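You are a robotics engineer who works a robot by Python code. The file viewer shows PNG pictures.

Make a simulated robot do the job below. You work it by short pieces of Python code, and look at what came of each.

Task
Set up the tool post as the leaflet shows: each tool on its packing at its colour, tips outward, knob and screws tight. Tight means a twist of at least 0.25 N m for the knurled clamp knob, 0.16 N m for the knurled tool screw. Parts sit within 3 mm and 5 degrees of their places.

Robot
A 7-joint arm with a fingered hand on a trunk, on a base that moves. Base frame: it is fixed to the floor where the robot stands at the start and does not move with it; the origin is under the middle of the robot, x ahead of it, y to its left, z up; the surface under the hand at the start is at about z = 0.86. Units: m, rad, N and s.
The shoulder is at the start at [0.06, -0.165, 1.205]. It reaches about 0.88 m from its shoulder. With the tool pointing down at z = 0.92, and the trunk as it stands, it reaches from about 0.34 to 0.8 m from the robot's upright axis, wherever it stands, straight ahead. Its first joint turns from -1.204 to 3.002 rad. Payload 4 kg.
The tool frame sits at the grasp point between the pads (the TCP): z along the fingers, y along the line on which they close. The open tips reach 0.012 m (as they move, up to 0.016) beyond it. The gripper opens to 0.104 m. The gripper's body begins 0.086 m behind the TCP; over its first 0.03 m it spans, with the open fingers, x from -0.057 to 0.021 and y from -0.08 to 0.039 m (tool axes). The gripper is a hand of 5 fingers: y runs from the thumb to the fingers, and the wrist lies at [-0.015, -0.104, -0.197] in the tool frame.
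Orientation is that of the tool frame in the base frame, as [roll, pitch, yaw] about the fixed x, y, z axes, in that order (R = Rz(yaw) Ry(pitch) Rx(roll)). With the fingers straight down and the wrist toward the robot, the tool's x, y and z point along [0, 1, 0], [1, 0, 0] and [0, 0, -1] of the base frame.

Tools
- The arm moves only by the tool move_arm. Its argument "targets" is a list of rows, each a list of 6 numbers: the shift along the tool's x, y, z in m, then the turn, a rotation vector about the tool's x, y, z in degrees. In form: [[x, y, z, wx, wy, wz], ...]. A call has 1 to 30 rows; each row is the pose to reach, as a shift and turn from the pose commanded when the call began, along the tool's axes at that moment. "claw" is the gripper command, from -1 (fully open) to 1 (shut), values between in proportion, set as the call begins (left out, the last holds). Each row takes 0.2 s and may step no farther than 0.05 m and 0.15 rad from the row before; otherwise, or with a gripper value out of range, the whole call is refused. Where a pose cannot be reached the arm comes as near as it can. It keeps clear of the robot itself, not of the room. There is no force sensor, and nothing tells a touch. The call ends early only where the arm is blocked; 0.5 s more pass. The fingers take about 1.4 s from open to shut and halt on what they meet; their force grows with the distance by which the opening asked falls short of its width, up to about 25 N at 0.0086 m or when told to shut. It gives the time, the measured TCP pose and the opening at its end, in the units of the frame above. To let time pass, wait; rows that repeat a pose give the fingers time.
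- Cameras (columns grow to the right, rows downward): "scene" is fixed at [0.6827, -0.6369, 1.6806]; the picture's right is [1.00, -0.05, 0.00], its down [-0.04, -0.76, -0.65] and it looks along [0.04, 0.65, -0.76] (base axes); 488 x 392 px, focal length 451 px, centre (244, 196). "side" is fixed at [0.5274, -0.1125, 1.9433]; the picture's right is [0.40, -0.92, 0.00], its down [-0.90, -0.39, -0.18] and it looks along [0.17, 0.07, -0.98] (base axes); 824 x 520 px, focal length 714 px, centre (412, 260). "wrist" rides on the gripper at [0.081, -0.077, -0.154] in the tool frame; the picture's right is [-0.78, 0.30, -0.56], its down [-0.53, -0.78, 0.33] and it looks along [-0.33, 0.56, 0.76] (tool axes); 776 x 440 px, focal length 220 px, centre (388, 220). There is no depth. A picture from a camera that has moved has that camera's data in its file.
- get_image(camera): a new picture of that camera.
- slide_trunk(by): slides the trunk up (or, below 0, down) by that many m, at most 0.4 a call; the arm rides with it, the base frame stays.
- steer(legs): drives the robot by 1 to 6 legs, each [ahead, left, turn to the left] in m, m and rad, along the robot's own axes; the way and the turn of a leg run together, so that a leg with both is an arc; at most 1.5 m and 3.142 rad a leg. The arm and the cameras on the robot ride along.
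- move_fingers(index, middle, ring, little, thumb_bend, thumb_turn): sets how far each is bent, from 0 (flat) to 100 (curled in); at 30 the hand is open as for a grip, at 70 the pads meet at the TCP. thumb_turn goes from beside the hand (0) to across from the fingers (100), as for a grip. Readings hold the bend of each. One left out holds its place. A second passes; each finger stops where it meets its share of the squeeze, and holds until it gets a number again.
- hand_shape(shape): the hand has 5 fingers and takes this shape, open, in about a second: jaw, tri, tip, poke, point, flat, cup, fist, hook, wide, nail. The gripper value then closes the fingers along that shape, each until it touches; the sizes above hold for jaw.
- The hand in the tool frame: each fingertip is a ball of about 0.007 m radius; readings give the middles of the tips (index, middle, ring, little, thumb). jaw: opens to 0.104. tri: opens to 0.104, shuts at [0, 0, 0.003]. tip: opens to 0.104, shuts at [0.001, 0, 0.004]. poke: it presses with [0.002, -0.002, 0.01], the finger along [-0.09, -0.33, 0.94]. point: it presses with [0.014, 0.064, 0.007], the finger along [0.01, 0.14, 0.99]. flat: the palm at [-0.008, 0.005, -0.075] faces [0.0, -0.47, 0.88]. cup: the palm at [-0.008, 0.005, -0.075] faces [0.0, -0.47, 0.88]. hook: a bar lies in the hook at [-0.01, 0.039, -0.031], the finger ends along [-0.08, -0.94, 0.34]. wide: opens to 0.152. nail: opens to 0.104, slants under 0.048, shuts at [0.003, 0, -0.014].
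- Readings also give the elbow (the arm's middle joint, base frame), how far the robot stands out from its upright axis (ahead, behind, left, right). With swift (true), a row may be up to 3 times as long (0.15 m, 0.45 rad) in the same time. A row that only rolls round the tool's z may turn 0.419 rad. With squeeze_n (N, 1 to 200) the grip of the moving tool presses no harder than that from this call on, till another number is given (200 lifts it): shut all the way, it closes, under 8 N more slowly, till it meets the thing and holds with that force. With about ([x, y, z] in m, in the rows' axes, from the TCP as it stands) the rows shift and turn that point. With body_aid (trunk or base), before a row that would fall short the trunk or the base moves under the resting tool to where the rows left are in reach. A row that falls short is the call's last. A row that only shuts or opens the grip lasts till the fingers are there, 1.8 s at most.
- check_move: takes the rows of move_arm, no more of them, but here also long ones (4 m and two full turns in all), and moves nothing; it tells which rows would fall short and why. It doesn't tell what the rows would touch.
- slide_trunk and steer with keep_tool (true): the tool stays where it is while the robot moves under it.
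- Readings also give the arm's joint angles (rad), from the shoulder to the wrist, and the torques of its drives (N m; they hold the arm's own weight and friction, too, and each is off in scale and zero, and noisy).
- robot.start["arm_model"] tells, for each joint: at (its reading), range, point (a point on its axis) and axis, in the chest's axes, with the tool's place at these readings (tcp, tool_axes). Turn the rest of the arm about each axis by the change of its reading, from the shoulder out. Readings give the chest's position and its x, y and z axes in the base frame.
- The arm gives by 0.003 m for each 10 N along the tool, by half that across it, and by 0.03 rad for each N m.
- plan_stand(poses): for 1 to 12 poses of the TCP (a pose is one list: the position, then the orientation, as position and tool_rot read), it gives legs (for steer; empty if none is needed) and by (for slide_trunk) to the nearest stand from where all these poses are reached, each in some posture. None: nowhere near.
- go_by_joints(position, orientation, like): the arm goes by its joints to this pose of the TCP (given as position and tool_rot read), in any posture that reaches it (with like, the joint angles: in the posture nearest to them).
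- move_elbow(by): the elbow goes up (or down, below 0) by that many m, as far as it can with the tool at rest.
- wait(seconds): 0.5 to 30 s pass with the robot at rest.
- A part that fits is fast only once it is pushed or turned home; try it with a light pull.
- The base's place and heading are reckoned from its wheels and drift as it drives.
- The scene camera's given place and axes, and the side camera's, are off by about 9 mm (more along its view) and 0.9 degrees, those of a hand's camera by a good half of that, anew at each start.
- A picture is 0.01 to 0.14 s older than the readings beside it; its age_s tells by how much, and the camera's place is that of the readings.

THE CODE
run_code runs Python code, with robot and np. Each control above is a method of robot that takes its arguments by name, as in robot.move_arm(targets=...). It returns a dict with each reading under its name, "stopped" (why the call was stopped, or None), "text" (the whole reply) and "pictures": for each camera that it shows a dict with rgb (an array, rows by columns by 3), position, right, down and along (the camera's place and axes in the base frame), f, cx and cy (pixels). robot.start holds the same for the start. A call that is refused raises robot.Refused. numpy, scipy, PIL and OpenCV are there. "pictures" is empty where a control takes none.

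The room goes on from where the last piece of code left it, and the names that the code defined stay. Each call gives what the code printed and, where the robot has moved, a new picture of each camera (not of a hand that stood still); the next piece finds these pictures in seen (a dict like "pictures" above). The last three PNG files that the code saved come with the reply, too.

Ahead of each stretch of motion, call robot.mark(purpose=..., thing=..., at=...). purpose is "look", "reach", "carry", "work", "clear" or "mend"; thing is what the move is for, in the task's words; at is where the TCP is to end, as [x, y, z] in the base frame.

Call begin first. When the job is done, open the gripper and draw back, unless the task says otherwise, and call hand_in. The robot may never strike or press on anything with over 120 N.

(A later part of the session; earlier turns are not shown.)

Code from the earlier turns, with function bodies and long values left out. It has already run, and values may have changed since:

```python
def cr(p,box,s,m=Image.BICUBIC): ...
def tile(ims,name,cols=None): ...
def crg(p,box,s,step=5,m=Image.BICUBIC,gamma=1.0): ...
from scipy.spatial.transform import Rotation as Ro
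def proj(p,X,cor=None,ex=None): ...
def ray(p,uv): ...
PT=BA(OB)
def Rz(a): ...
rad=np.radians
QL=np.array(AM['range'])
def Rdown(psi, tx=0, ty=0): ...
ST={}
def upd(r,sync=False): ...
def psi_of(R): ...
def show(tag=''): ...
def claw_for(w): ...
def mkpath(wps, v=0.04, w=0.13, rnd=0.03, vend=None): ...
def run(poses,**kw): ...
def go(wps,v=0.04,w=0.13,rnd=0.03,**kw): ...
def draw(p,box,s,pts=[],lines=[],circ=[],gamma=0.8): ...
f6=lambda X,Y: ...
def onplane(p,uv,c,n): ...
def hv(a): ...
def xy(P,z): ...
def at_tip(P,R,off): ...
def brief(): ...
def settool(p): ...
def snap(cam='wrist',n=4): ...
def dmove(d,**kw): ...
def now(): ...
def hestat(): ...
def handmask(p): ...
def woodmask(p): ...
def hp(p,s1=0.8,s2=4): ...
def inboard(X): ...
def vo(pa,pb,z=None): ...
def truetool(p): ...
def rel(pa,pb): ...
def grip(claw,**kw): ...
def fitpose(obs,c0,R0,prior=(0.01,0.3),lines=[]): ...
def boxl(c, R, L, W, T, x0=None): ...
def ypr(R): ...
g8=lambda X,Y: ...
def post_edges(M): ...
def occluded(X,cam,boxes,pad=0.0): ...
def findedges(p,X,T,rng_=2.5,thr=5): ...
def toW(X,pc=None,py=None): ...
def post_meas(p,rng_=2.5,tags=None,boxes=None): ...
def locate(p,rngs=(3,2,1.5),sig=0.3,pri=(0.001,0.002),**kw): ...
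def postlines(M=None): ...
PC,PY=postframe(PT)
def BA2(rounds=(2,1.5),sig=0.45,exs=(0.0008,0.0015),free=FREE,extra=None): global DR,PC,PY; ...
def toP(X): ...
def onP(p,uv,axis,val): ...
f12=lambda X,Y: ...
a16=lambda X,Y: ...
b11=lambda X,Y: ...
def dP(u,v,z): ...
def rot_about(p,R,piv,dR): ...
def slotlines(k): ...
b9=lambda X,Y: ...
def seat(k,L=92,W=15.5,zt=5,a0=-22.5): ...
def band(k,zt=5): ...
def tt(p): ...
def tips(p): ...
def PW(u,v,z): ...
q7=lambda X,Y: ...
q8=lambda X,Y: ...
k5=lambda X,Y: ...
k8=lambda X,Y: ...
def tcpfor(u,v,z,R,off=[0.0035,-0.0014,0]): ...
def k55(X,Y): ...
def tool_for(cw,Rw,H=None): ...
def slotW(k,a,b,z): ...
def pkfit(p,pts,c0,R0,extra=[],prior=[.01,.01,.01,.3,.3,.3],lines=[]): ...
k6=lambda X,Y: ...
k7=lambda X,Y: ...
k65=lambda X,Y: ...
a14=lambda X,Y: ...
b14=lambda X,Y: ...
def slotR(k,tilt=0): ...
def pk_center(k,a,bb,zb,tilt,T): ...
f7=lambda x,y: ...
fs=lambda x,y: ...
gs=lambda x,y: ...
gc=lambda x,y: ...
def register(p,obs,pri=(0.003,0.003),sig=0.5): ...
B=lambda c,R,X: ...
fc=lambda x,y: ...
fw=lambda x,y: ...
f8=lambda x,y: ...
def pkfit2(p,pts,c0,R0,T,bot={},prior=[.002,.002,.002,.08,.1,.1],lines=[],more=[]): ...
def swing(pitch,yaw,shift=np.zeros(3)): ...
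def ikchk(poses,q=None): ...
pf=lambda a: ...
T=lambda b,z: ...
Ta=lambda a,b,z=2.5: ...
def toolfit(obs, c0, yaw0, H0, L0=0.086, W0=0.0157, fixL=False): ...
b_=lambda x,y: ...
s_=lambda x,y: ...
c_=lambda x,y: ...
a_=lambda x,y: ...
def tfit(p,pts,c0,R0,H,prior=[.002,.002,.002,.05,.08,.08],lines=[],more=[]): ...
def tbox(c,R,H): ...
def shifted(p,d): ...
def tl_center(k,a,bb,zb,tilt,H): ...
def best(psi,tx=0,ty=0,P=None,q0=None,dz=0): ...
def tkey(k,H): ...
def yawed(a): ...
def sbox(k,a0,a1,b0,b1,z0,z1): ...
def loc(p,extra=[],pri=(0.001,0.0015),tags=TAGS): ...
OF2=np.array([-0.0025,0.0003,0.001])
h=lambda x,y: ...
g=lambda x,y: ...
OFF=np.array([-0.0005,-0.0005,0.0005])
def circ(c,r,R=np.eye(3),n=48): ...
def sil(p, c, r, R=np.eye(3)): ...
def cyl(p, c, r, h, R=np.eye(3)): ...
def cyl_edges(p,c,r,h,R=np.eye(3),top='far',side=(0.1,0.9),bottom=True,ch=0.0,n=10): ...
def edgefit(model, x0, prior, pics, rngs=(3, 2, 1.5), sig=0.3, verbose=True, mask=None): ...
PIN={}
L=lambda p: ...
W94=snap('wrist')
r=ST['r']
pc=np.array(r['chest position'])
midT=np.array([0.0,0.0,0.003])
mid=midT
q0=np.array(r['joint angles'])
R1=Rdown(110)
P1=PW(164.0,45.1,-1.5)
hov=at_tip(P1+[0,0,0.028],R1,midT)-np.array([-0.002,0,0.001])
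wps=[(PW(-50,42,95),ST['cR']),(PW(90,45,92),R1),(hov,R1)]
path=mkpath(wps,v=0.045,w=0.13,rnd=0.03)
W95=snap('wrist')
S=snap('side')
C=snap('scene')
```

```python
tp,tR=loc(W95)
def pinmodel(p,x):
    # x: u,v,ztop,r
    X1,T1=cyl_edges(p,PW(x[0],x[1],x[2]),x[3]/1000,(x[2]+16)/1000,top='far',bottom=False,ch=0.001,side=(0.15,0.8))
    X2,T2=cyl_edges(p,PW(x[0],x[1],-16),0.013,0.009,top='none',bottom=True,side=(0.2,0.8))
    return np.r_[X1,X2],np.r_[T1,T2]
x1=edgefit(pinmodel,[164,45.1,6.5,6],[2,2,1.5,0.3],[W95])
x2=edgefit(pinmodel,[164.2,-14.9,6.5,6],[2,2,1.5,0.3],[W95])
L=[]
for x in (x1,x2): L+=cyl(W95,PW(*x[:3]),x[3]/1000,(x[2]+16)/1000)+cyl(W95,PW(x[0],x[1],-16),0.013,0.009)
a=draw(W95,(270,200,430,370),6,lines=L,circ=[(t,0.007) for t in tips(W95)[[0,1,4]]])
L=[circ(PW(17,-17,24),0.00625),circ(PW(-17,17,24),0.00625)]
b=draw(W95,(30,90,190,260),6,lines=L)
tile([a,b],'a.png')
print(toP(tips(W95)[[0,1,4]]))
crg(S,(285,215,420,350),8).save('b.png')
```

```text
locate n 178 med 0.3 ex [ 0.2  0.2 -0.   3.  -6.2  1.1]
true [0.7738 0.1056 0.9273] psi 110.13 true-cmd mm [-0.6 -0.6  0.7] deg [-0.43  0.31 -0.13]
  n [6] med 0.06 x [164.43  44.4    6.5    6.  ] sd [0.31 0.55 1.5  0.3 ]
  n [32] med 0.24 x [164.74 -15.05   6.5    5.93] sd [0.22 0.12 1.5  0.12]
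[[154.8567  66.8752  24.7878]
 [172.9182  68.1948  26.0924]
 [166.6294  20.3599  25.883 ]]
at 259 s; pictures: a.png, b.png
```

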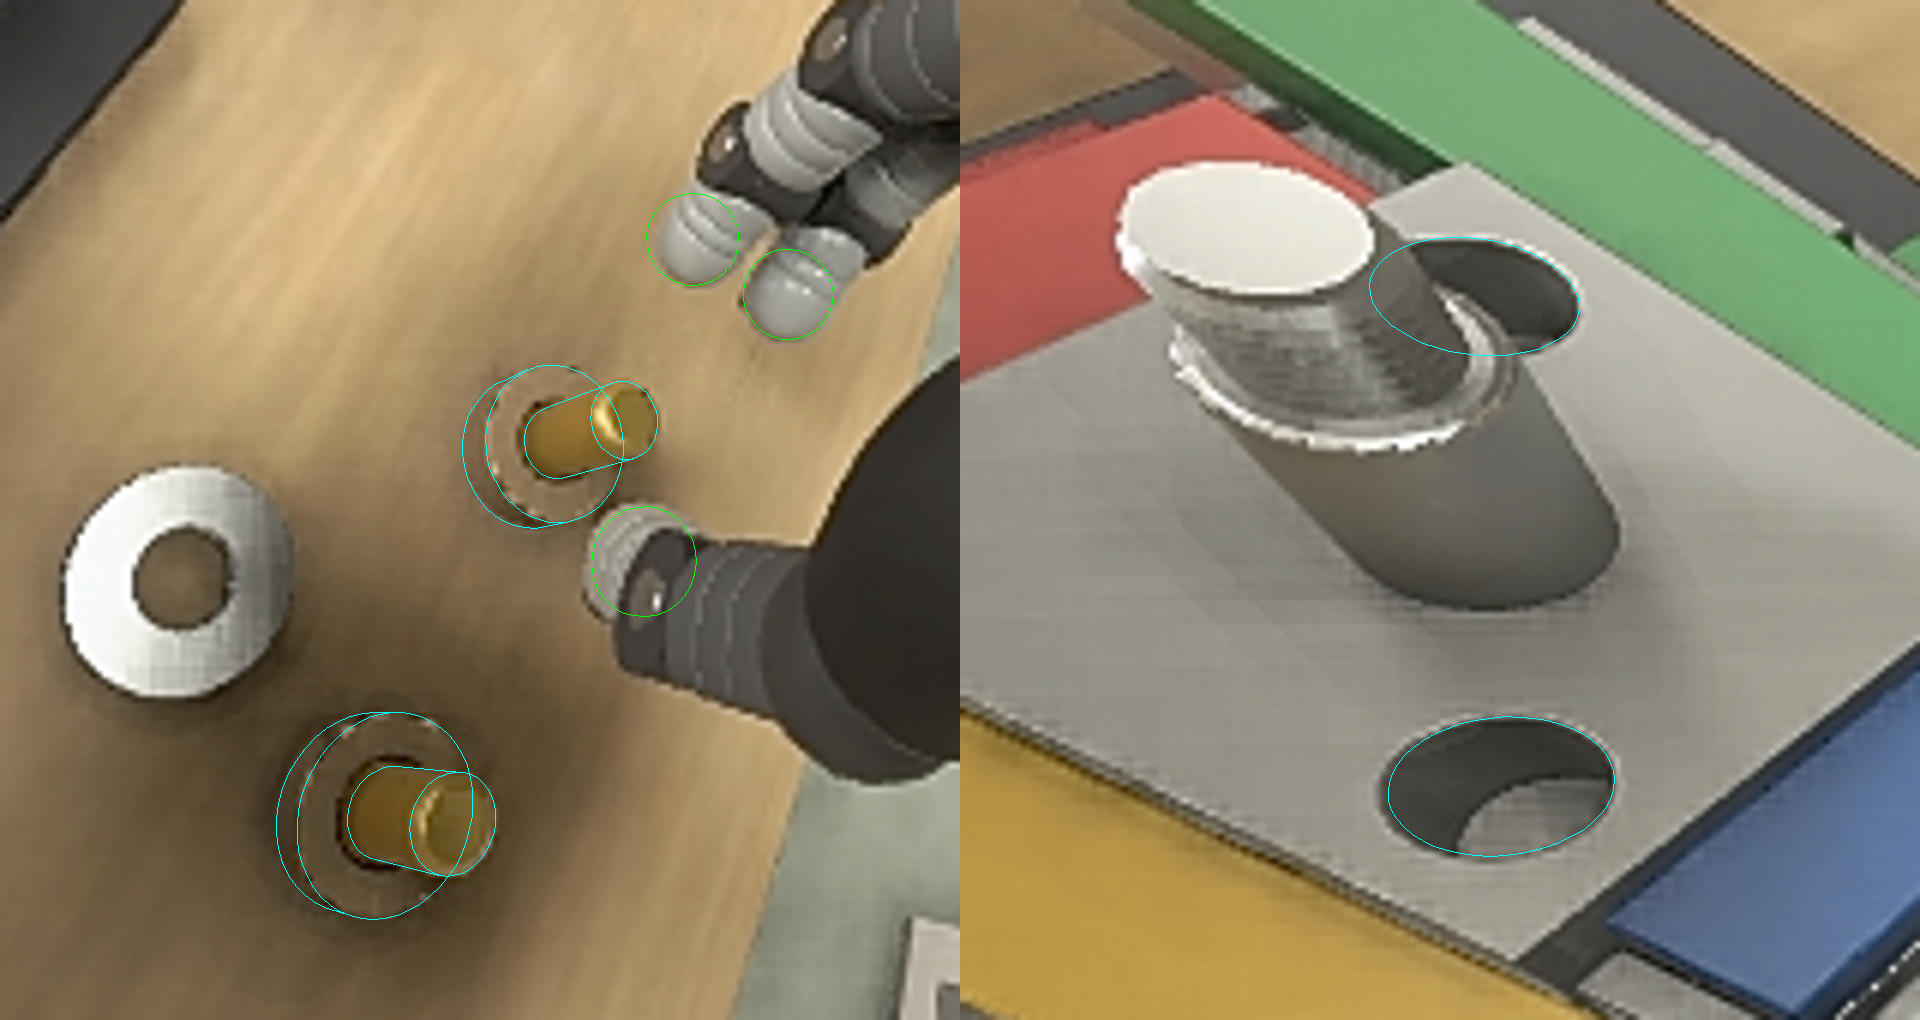

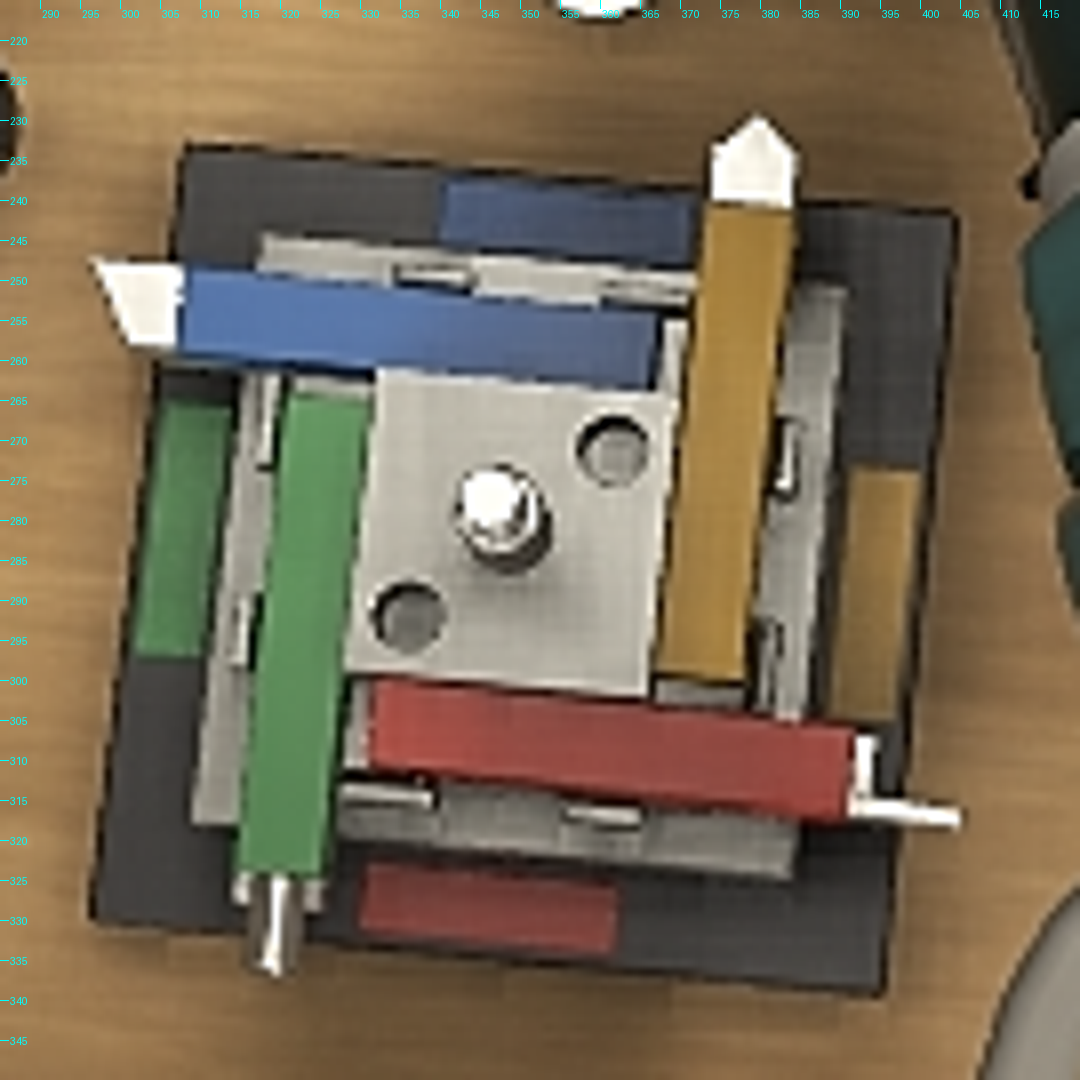

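```python
def arcE(c,r,t0,t1,n=12,R=np.eye(3)):
    ts=np.linspace(t0,t1,n); return np.array([c+R@[r*np.cos(t),r*np.sin(t),0] for t in ts]),np.array([R@[-np.sin(t),np.cos(t),0] for t in ts])
def holem(p,x): return arcE(PW(x[0],x[1],24),x[2]/1000,0,2*np.pi*23/24,24)
hA=edgefit(holem,[17,-17,6.3],[1,1,0.5],[W95])
# bottom arc points (picture)
for uv in [(30+(1462-960)/6,90+845/6),(30+(1490-960)/6,90+805/6),(30+(1540-960)/6,90+783/6),(30+(1605-960)/6,90+778/6)]:
    t,d=ray(W95,uv); t=toP(t); d=d@Rz(PY); 
    a=d[:2]@d[:2]; o=t[:2]-hA[:2]; b=2*o@d[:2]; c=o@o-hA[2]**2; s=(-b+np.sqrt(b*b-4*a*c))/(2*a); print(t+d*s)
L=[circ(PW(hA[0],hA[1],24),hA[2]/1000),circ(PW(hA[0],hA[1],12),hA[2]/1000),circ(PW(0,0,24),0.008),circ(PW(0,0,48),0.008),circ(PW(0,0,64.5),0.006)]
draw(W95,(40,105,160,245),8,lines=L).save('a.png')
crg(W95,(270,10,400,130),9,gamma=0.55).save('b.png')
crg(W95,(295,130,360,195),14,gamma=0.6).save('c.png')
```

```text
n [24] med 0.13 x [ 17.03 -17.33   6.52] sd [0.07 0.07 0.05]
[ 11.572  -20.8966   7.0113]
[ 10.5146 -17.1085   7.6443]
[ 11.6285 -13.6806   8.0597]
[ 15.336  -11.0351  10.0271]
at 259 s; pictures: a.png, b.png, c.png
```

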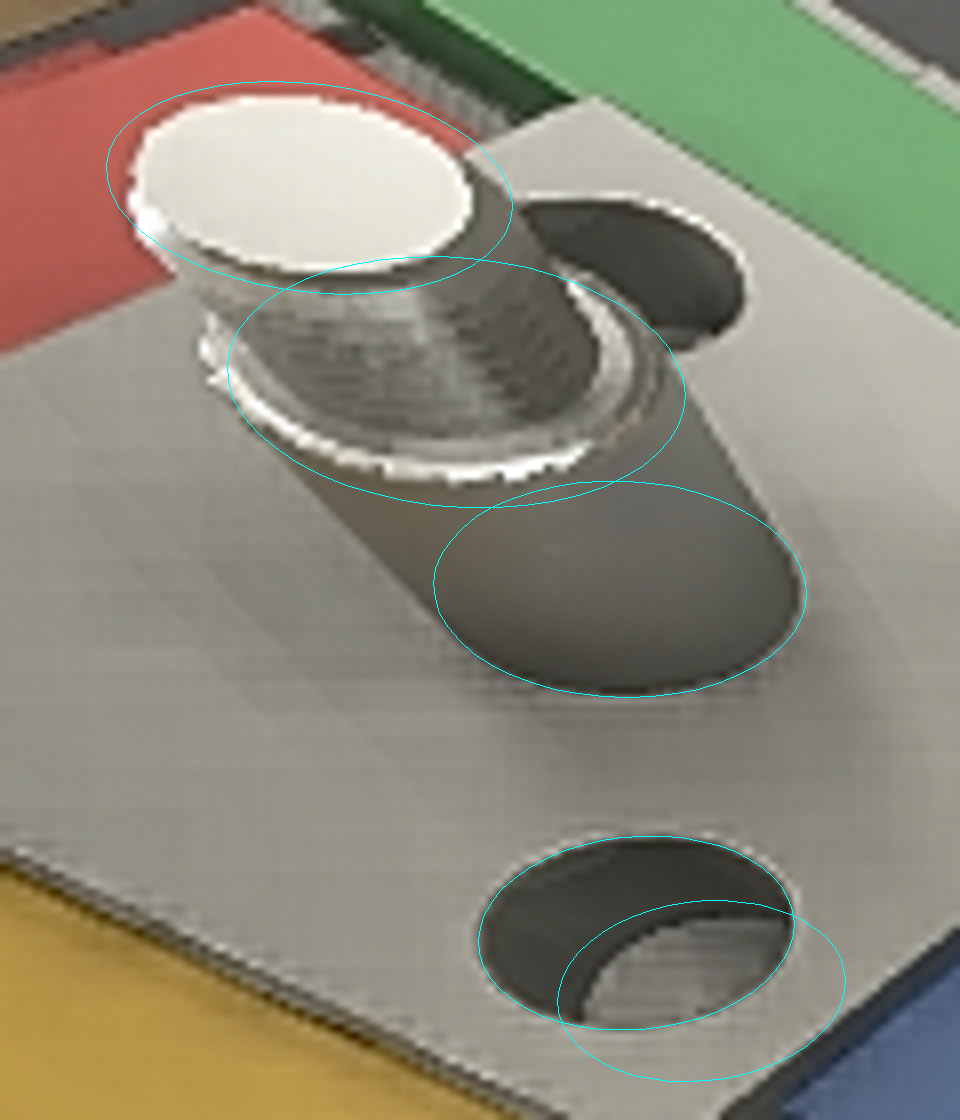

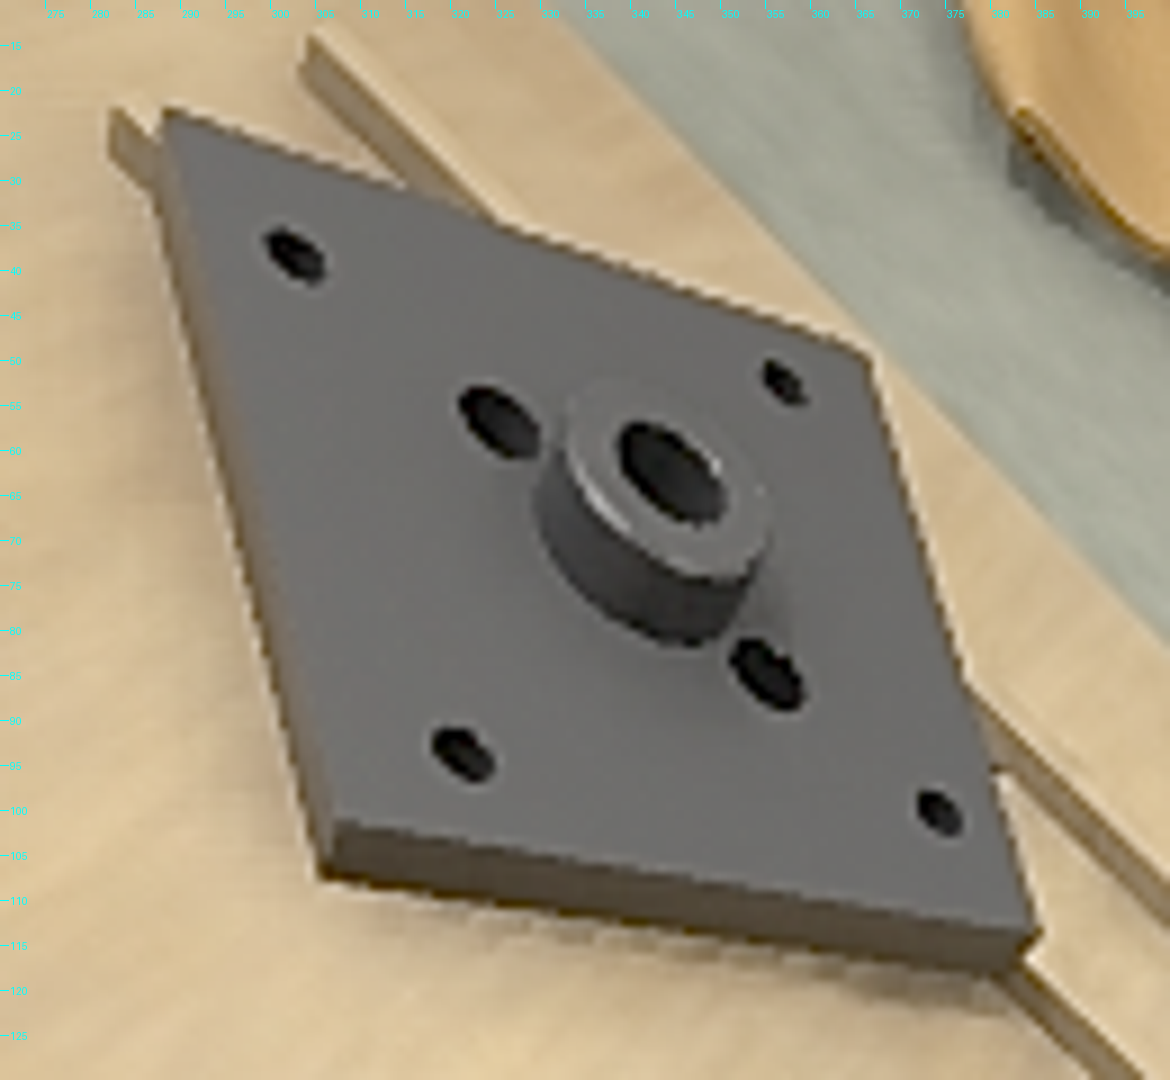

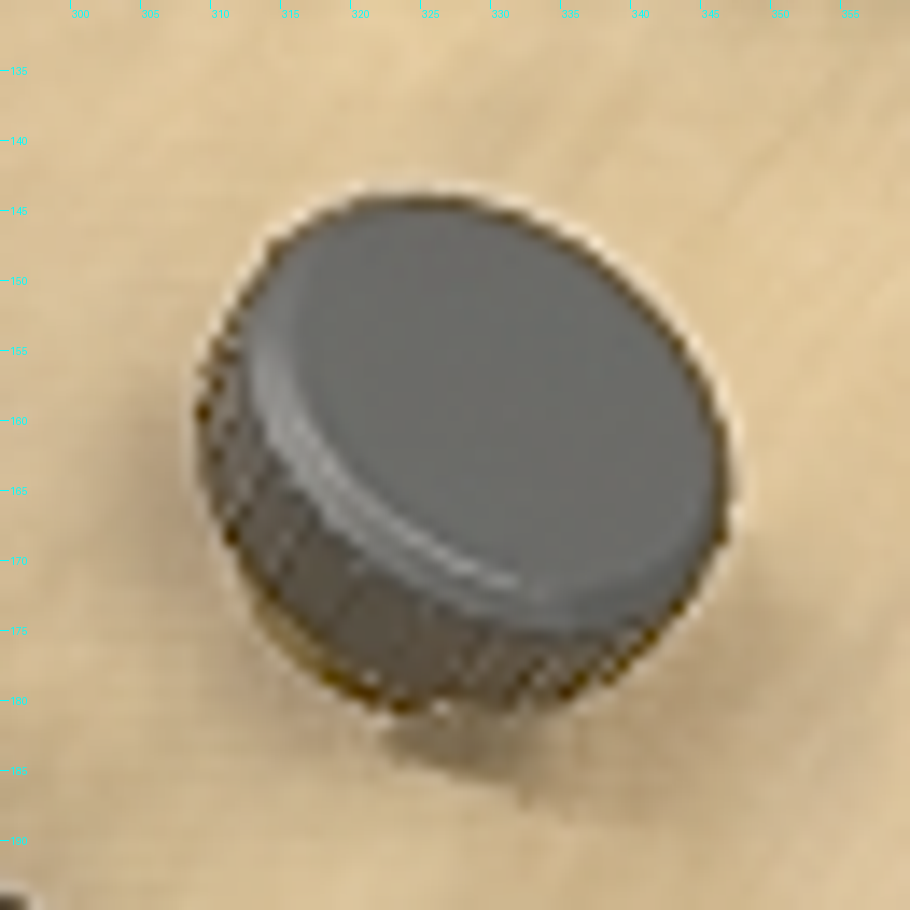

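```python
midT=np.array([0,0.002,0.0035]); off=tp-ST['cp']
P1=PW(164.5,44.6,-1.5); g=at_tip(P1,R1,midT)-off
go([(g,R1)],v=0.014,claw=claw_for(0.026)); show()
run([(g,R1)]*6,claw=1,squeeze_n=10); show(); print(ST['r']['fingertips'],ST['r']['bend'])
W96=snap('wrist'); tp,tR=loc(W96)
x=edgefit(pinmodel,[164.5,44.6,6.5,6],[2,2,1.5,0.1],[W96],mask=lambda p:np.ones((440,776)))
a=draw(W96,(325,200,445,320),8,lines=cyl(W96,PW(*x[:3]),0.006,0.0225),circ=[(t,0.007) for t in tips(W96)[[0,1,4]]]); b=draw(W96,(325,200,445,320),8)
tile([a,b],'a.png'); print(toP(tips(W96)[[0,1,4]]))
```

```text
t 260.3 p [0.7743 0.1052 0.8992] psi 109.9 err mm [ 0.1  0.6 -0.3] deg [-0.38  0.06  0.14] w 0.0248 stop None q [1.492, 0.59, -1.85, 0.667, -0.684, 1.192, 1.649]
 t 263.2 p [0.7742 0.1055 0.8992] psi 109.9 err mm [-0.   0.9 -0.3] deg [-0.38  0.06  0.14] w 0.0028 stop None q [1.492, 0.592, -1.85, 0.668, -0.684, 1.192, 1.649]
[[0.0088, 0.0037, 0.0039], [-0.0084, 0.009, 0.005], [-0.0245, -0.0039, -0.066], [-0.0371, -0.0064, -0.0705], [0.0004, -0.0102, 0.0019]] [70.0, 68.0, 100.0, 100.0, 67.0, 100.0]
  locate n 136 med 0.47 ex [-2.5  0.6 -1.4  0.6  0.2  0.2]
true [0.7736 0.1037 0.8994] psi 109.80 true-cmd mm [-0.6 -0.9 -0.1] deg [-0.41  0.1   0.2 ]
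  n [44] med 0.26 x [164.25  44.32  11.01   5.49] sd [0.17 0.16 0.7  0.19]
[[155.5177  45.6379  -2.6261]
 [172.422   51.818   -3.7174]
 [164.6214  32.1719  -0.7395]]
at 263 s; pictures: scene, wrist, side, a.png
```

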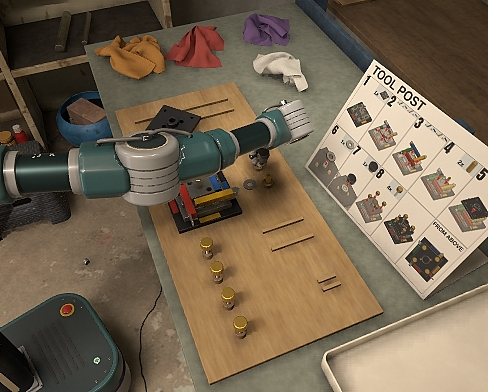

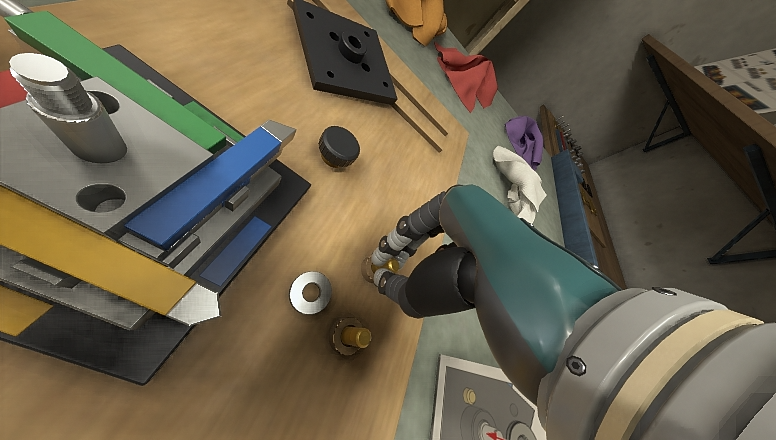

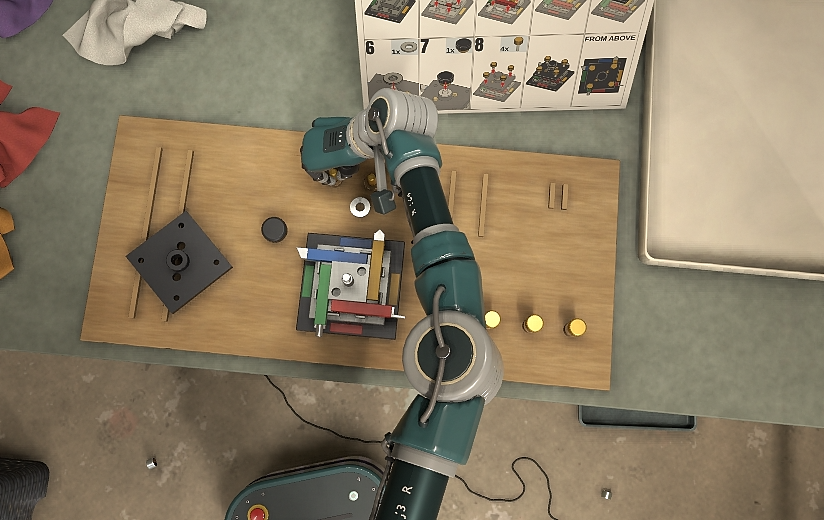

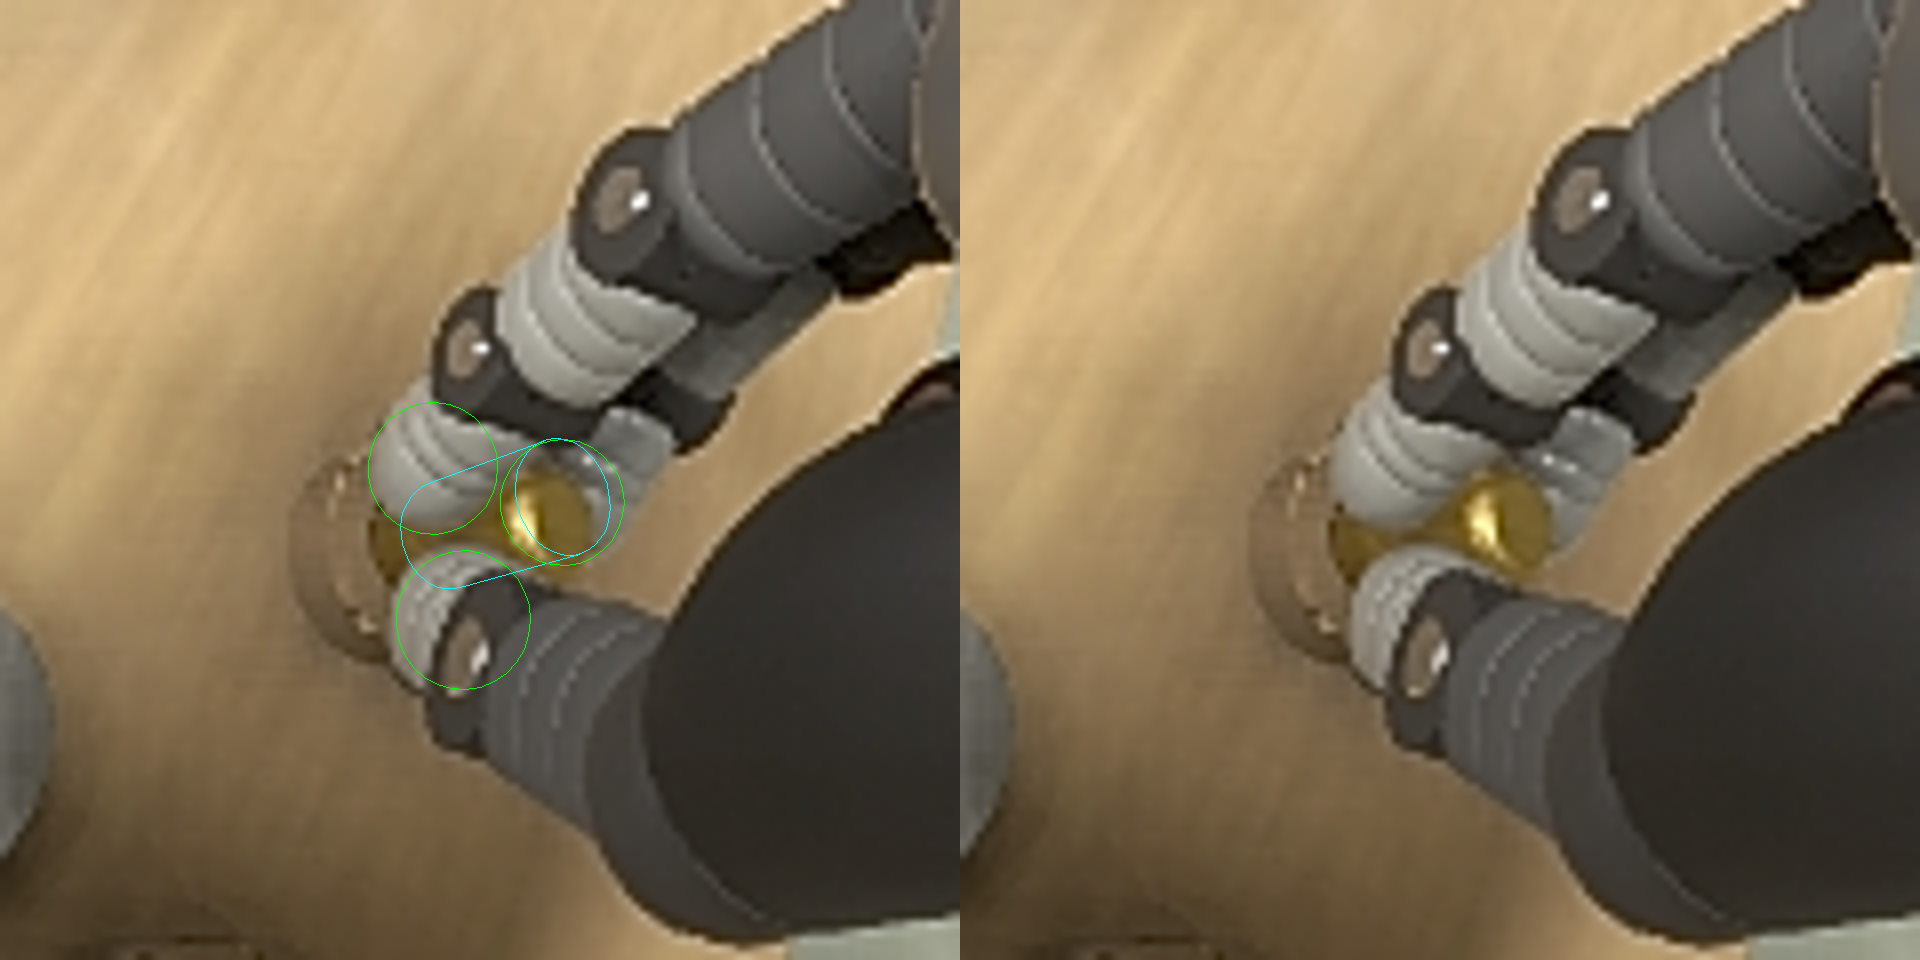

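```python
R2=Rdown(-126); hB=np.array([-17,17.])
robot.mark(purpose='carry',thing='first pin',at=list(map(float,at_tip(PW(-17,17,33),R2,midT))))
go([(ST['cp']+[0,0,0.03],R1)],v=0.01); show(); print(ST['r']['fingertips'],ST['r']['bend'])
W97=snap('wrist'); C=snap('scene'); S=snap('side'); tp,tR=loc(W97)
b=crg(W97,(345,230,415,300),12); uv=proj(C,tp).astype(int); c=crg(C,(uv[0]-25,uv[1]-20,uv[0]+25,uv[1]+30),16)
tile([b,c],'a.png')
```

```text
t 264.8 p [0.7752 0.1028 0.9305] psi 109.9 err mm [ 1.  -1.8  1. ] deg [-0.26 -0.    0.14] w 0.0038 stop None q [1.55, 0.62, -1.854, 0.724, -0.7, 1.211, 1.7]
[[0.0088, 0.0037, 0.0039], [-0.0093, 0.0087, 0.0042], [-0.0245, -0.0039, -0.066], [-0.0371, -0.0064, -0.0705], [0.0004, -0.0102, 0.0019]] [70.0, 69.0, 100.0, 100.0, 67.0, 100.0]
  locate n 186 med 0.33 ex [  0.6   0.3   0.5  -0.3 -10.1   0.8]
true [0.7733 0.1029 0.9296] psi 109.99 true-cmd mm [-1.  -1.7  0.1] deg [0.   0.46 0.01]
at 265 s; pictures: scene, wrist, side, a.png
```

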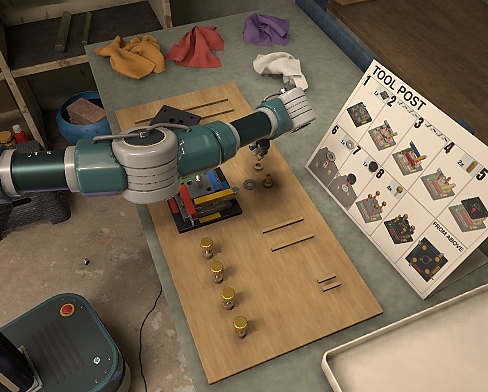

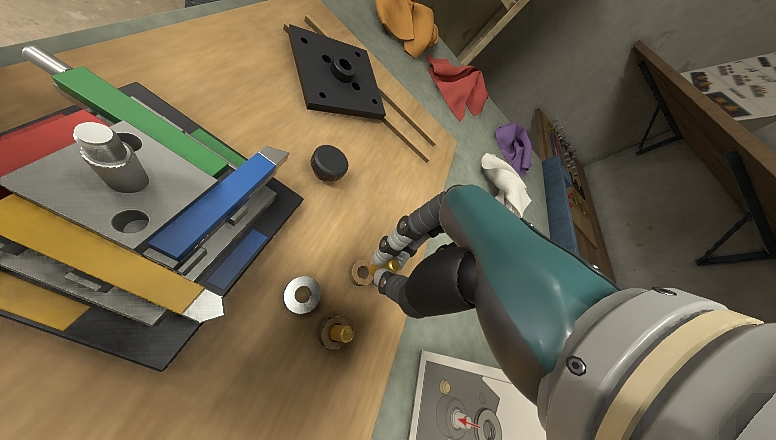

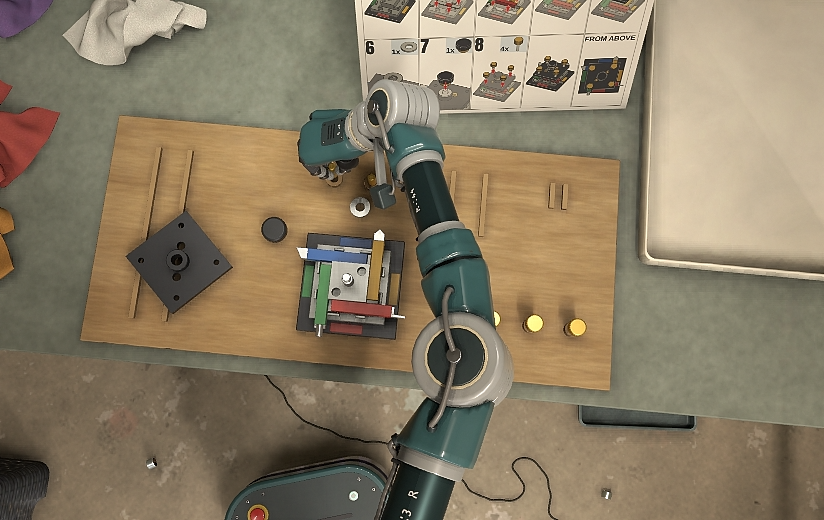

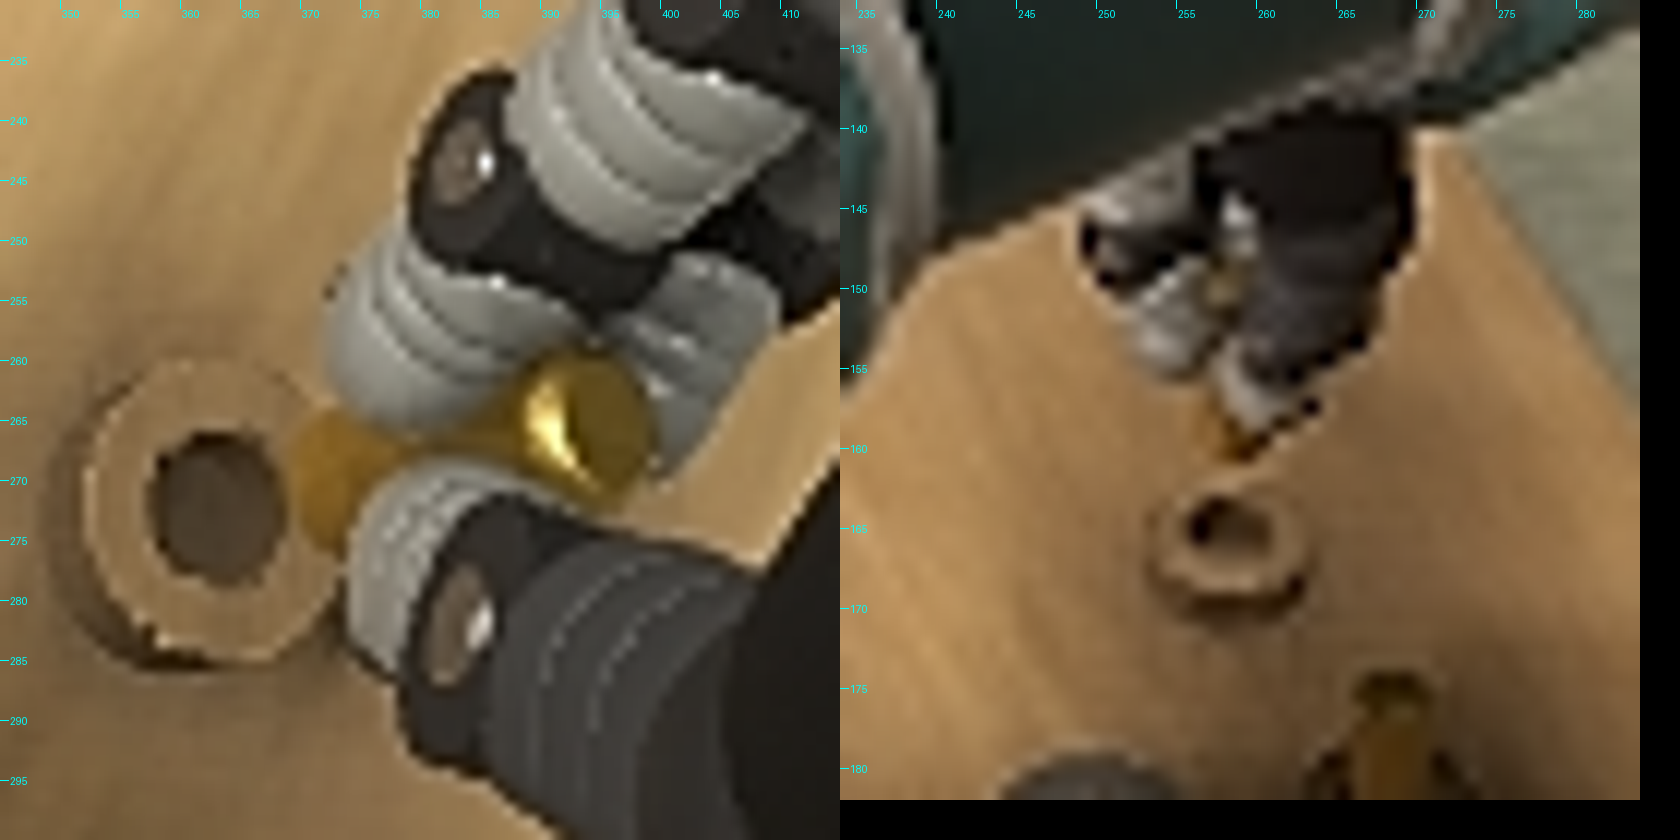

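```python
def toolpt(p,uv,z):
    tp,tR=truetool(p); t,d=ray(p,uv); t=tR.T@(t-tp); d=d@tR; return (t+d*(z/1000-t[2])/d[2])*1000
print('top',toolpt(W97,(394,265.7),-4.5),'bot',toolpt(W97,(374.5,270),27.5))
def pinpose(tp,tR,x):
    # x: bottom centre (tool mm), tilt about x,y (deg); returns top centre, R (z up along pin)
    Rt=Ro.from_rotvec(rad([x[3],x[4],0])).as_matrix(); Rw=tR@Rt@np.diag([1,-1,-1.]); b=tp+tR@(np.array(x[:3])/1000)
    return b+Rw[:,2]*0.032,Rw
def pinlines(p,tp,tR,x):
    c,Rw=pinpose(tp,tR,x); return cyl(p,c-Rw[:,2]*0.0007,0.006,0.0306,Rw)
xg=[-1,1.5,27.5,0,0]
box=(360,245,410,295)
a=draw(W97,box,18,lines=pinlines(W97,tp,tR,xg)); uv=proj(C,tp).astype(int); c=draw(C,(uv[0]-15,uv[1]-12,uv[0]+15,uv[1]+18),30,lines=pinlines(C,tp,tR,xg)+[circ(PW(164.5,44.6,-16),0.013)],circ=[(t,0.007) for t in tips(W97)[[0,1,4]]])
tile([a,c],'a.png')
uv=proj(S,tp).astype(int); draw(S,(uv[0]-20,uv[1]-20,uv[0]+20,uv[1]+20),24,lines=pinlines(S,tp,tR,xg)+[circ(PW(164.5,44.6,-16),0.013)],circ=[(t,0.007) for t in tips(W97)[[0,1,4]]]).save('b.png')
```

```text
top [-2.5924  1.1333 -4.5   ] bot [-2.0066  2.3761 27.5   ]
at 265 s; pictures: a.png, b.png
```

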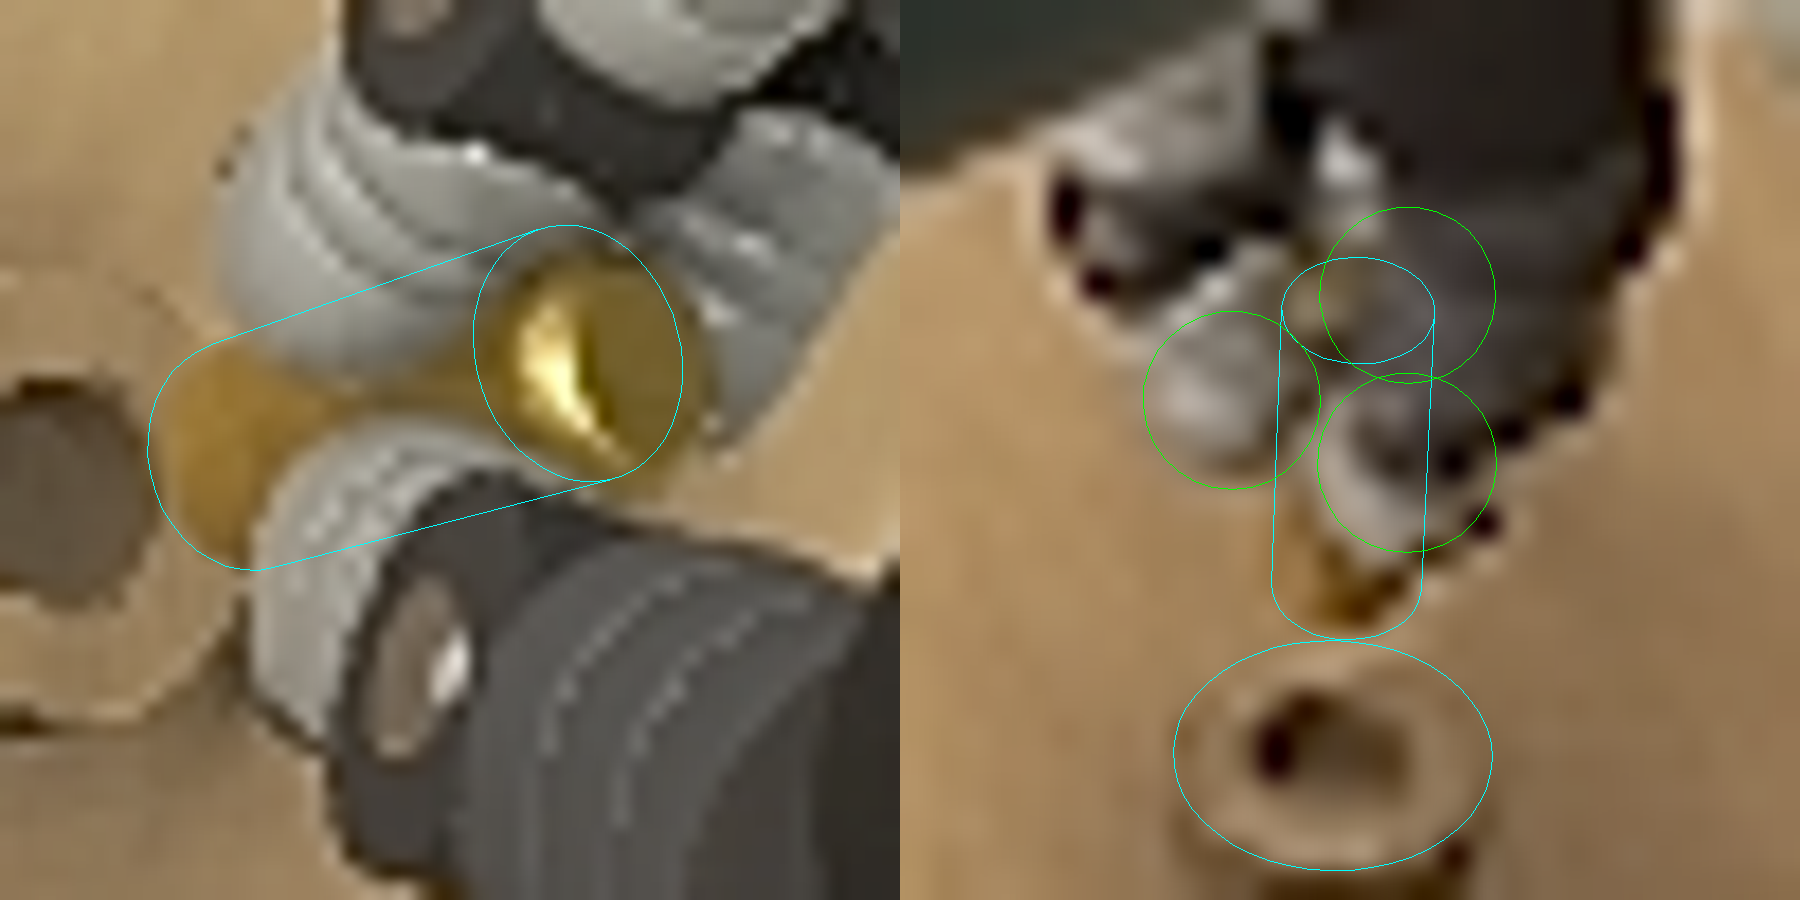

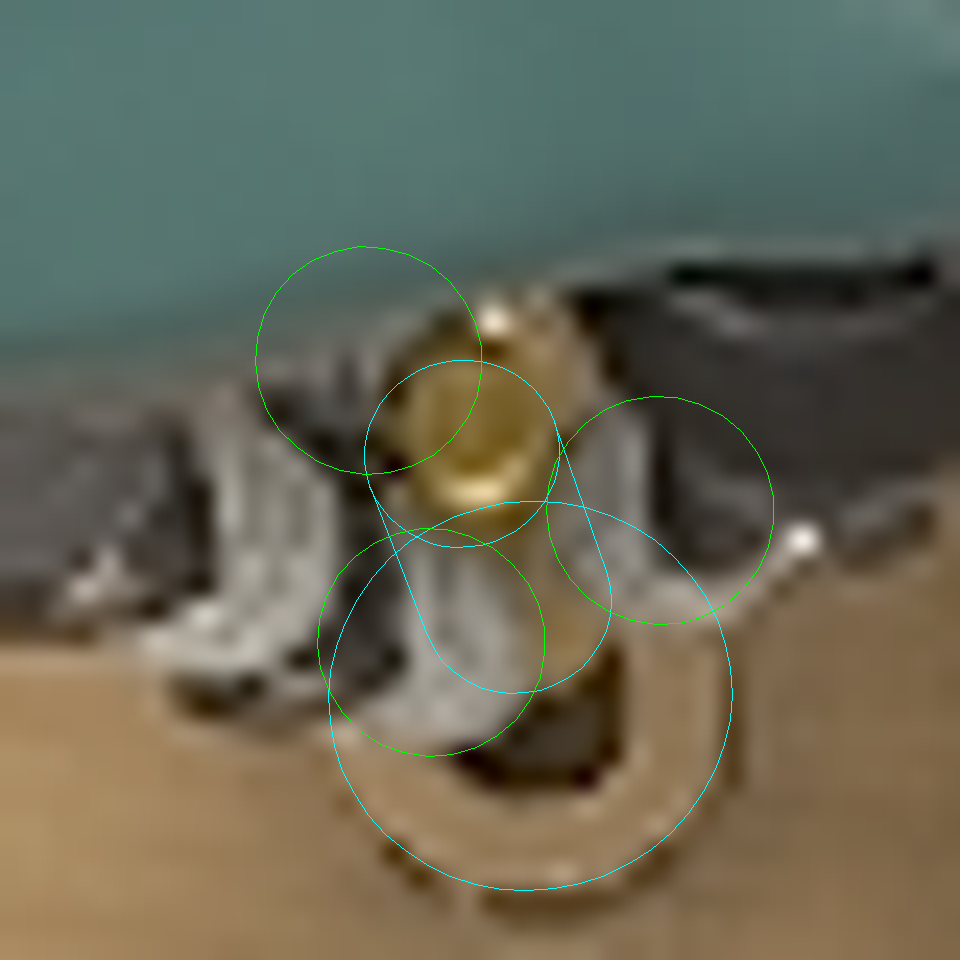

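```python
pb=np.array([-0.0018,0.0018,0.0275]); 
# lean the hand so that the pin stands upright
ax=np.array([0.8,0.6,32.]); ax/=np.linalg.norm(ax)
def upright(psi,ax):
    v=np.cross(ax,[0,0,1.]); return Rdown(psi)@Ro.from_rotvec(v/np.linalg.norm(v)*np.arccos(ax[2])).as_matrix()
R2=upright(214,ax); print(R2@ax)
hov=at_tip(PW(-17,17,31),R2,pb)-OFF
wps=[(PW(140,48,75),Rdown(120)),(PW(10,45,88),Rdown(195)),(hov+dP(-5,5,14),R2),(hov,R2)]
path=mkpath(wps,v=0.035,w=0.13,rnd=0.015); print(len(path)); ikchk(path)
run(path); show(); print(ST['r']['fingertips'],ST['r']['bend'])
W98=snap('wrist'); C=snap('scene'); S=snap('side'); tp,tR=loc(W98)
crg(W98,(330,225,430,325),9).save('a.png')
```

```text
[ 0.  0. -1.]
16
ik [(True, np.float64(0.7)), (True, np.float64(0.57)), (True, np.float64(0.46)), (True, np.float64(0.37)), (True, np.float64(0.31)), (True, np.float64(0.27)), (True, np.float64(0.26)), (True, np.float64(0.27))] (True, np.float64(0.28)) [ 1.83  0.64 -2.16  1.36 -0.9   1.72  0.54]
 t 269.1 p [0.6098 0.0274 0.9555] psi -146.2 err mm [-0.4  1.5 -0.6] deg [ 0.11 -0.05  0.16] w 0.0021 stop None q [1.686, 0.7, -1.894, 1.37, -1.045, 1.841, 0.635]
[[0.0088, 0.0037, 0.0039], [-0.0093, 0.0087, 0.0042], [-0.0245, -0.0039, -0.066], [-0.0371, -0.0064, -0.0705], [-0.0003, -0.0104, 0.0034]] [70.0, 69.0, 100.0, 100.0, 68.0, 100.0]
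  locate n 193 med 0.26 ex [-0.4 -0.4 -0.9  0.3  2.7 -0.4]
true [0.6107 0.025  0.9562] psi -146.33 true-cmd mm [ 0.5 -0.9  0.1] deg [-0.18 -0.43  0.32]
at 269 s; pictures: scene, wrist, side, a.png
```

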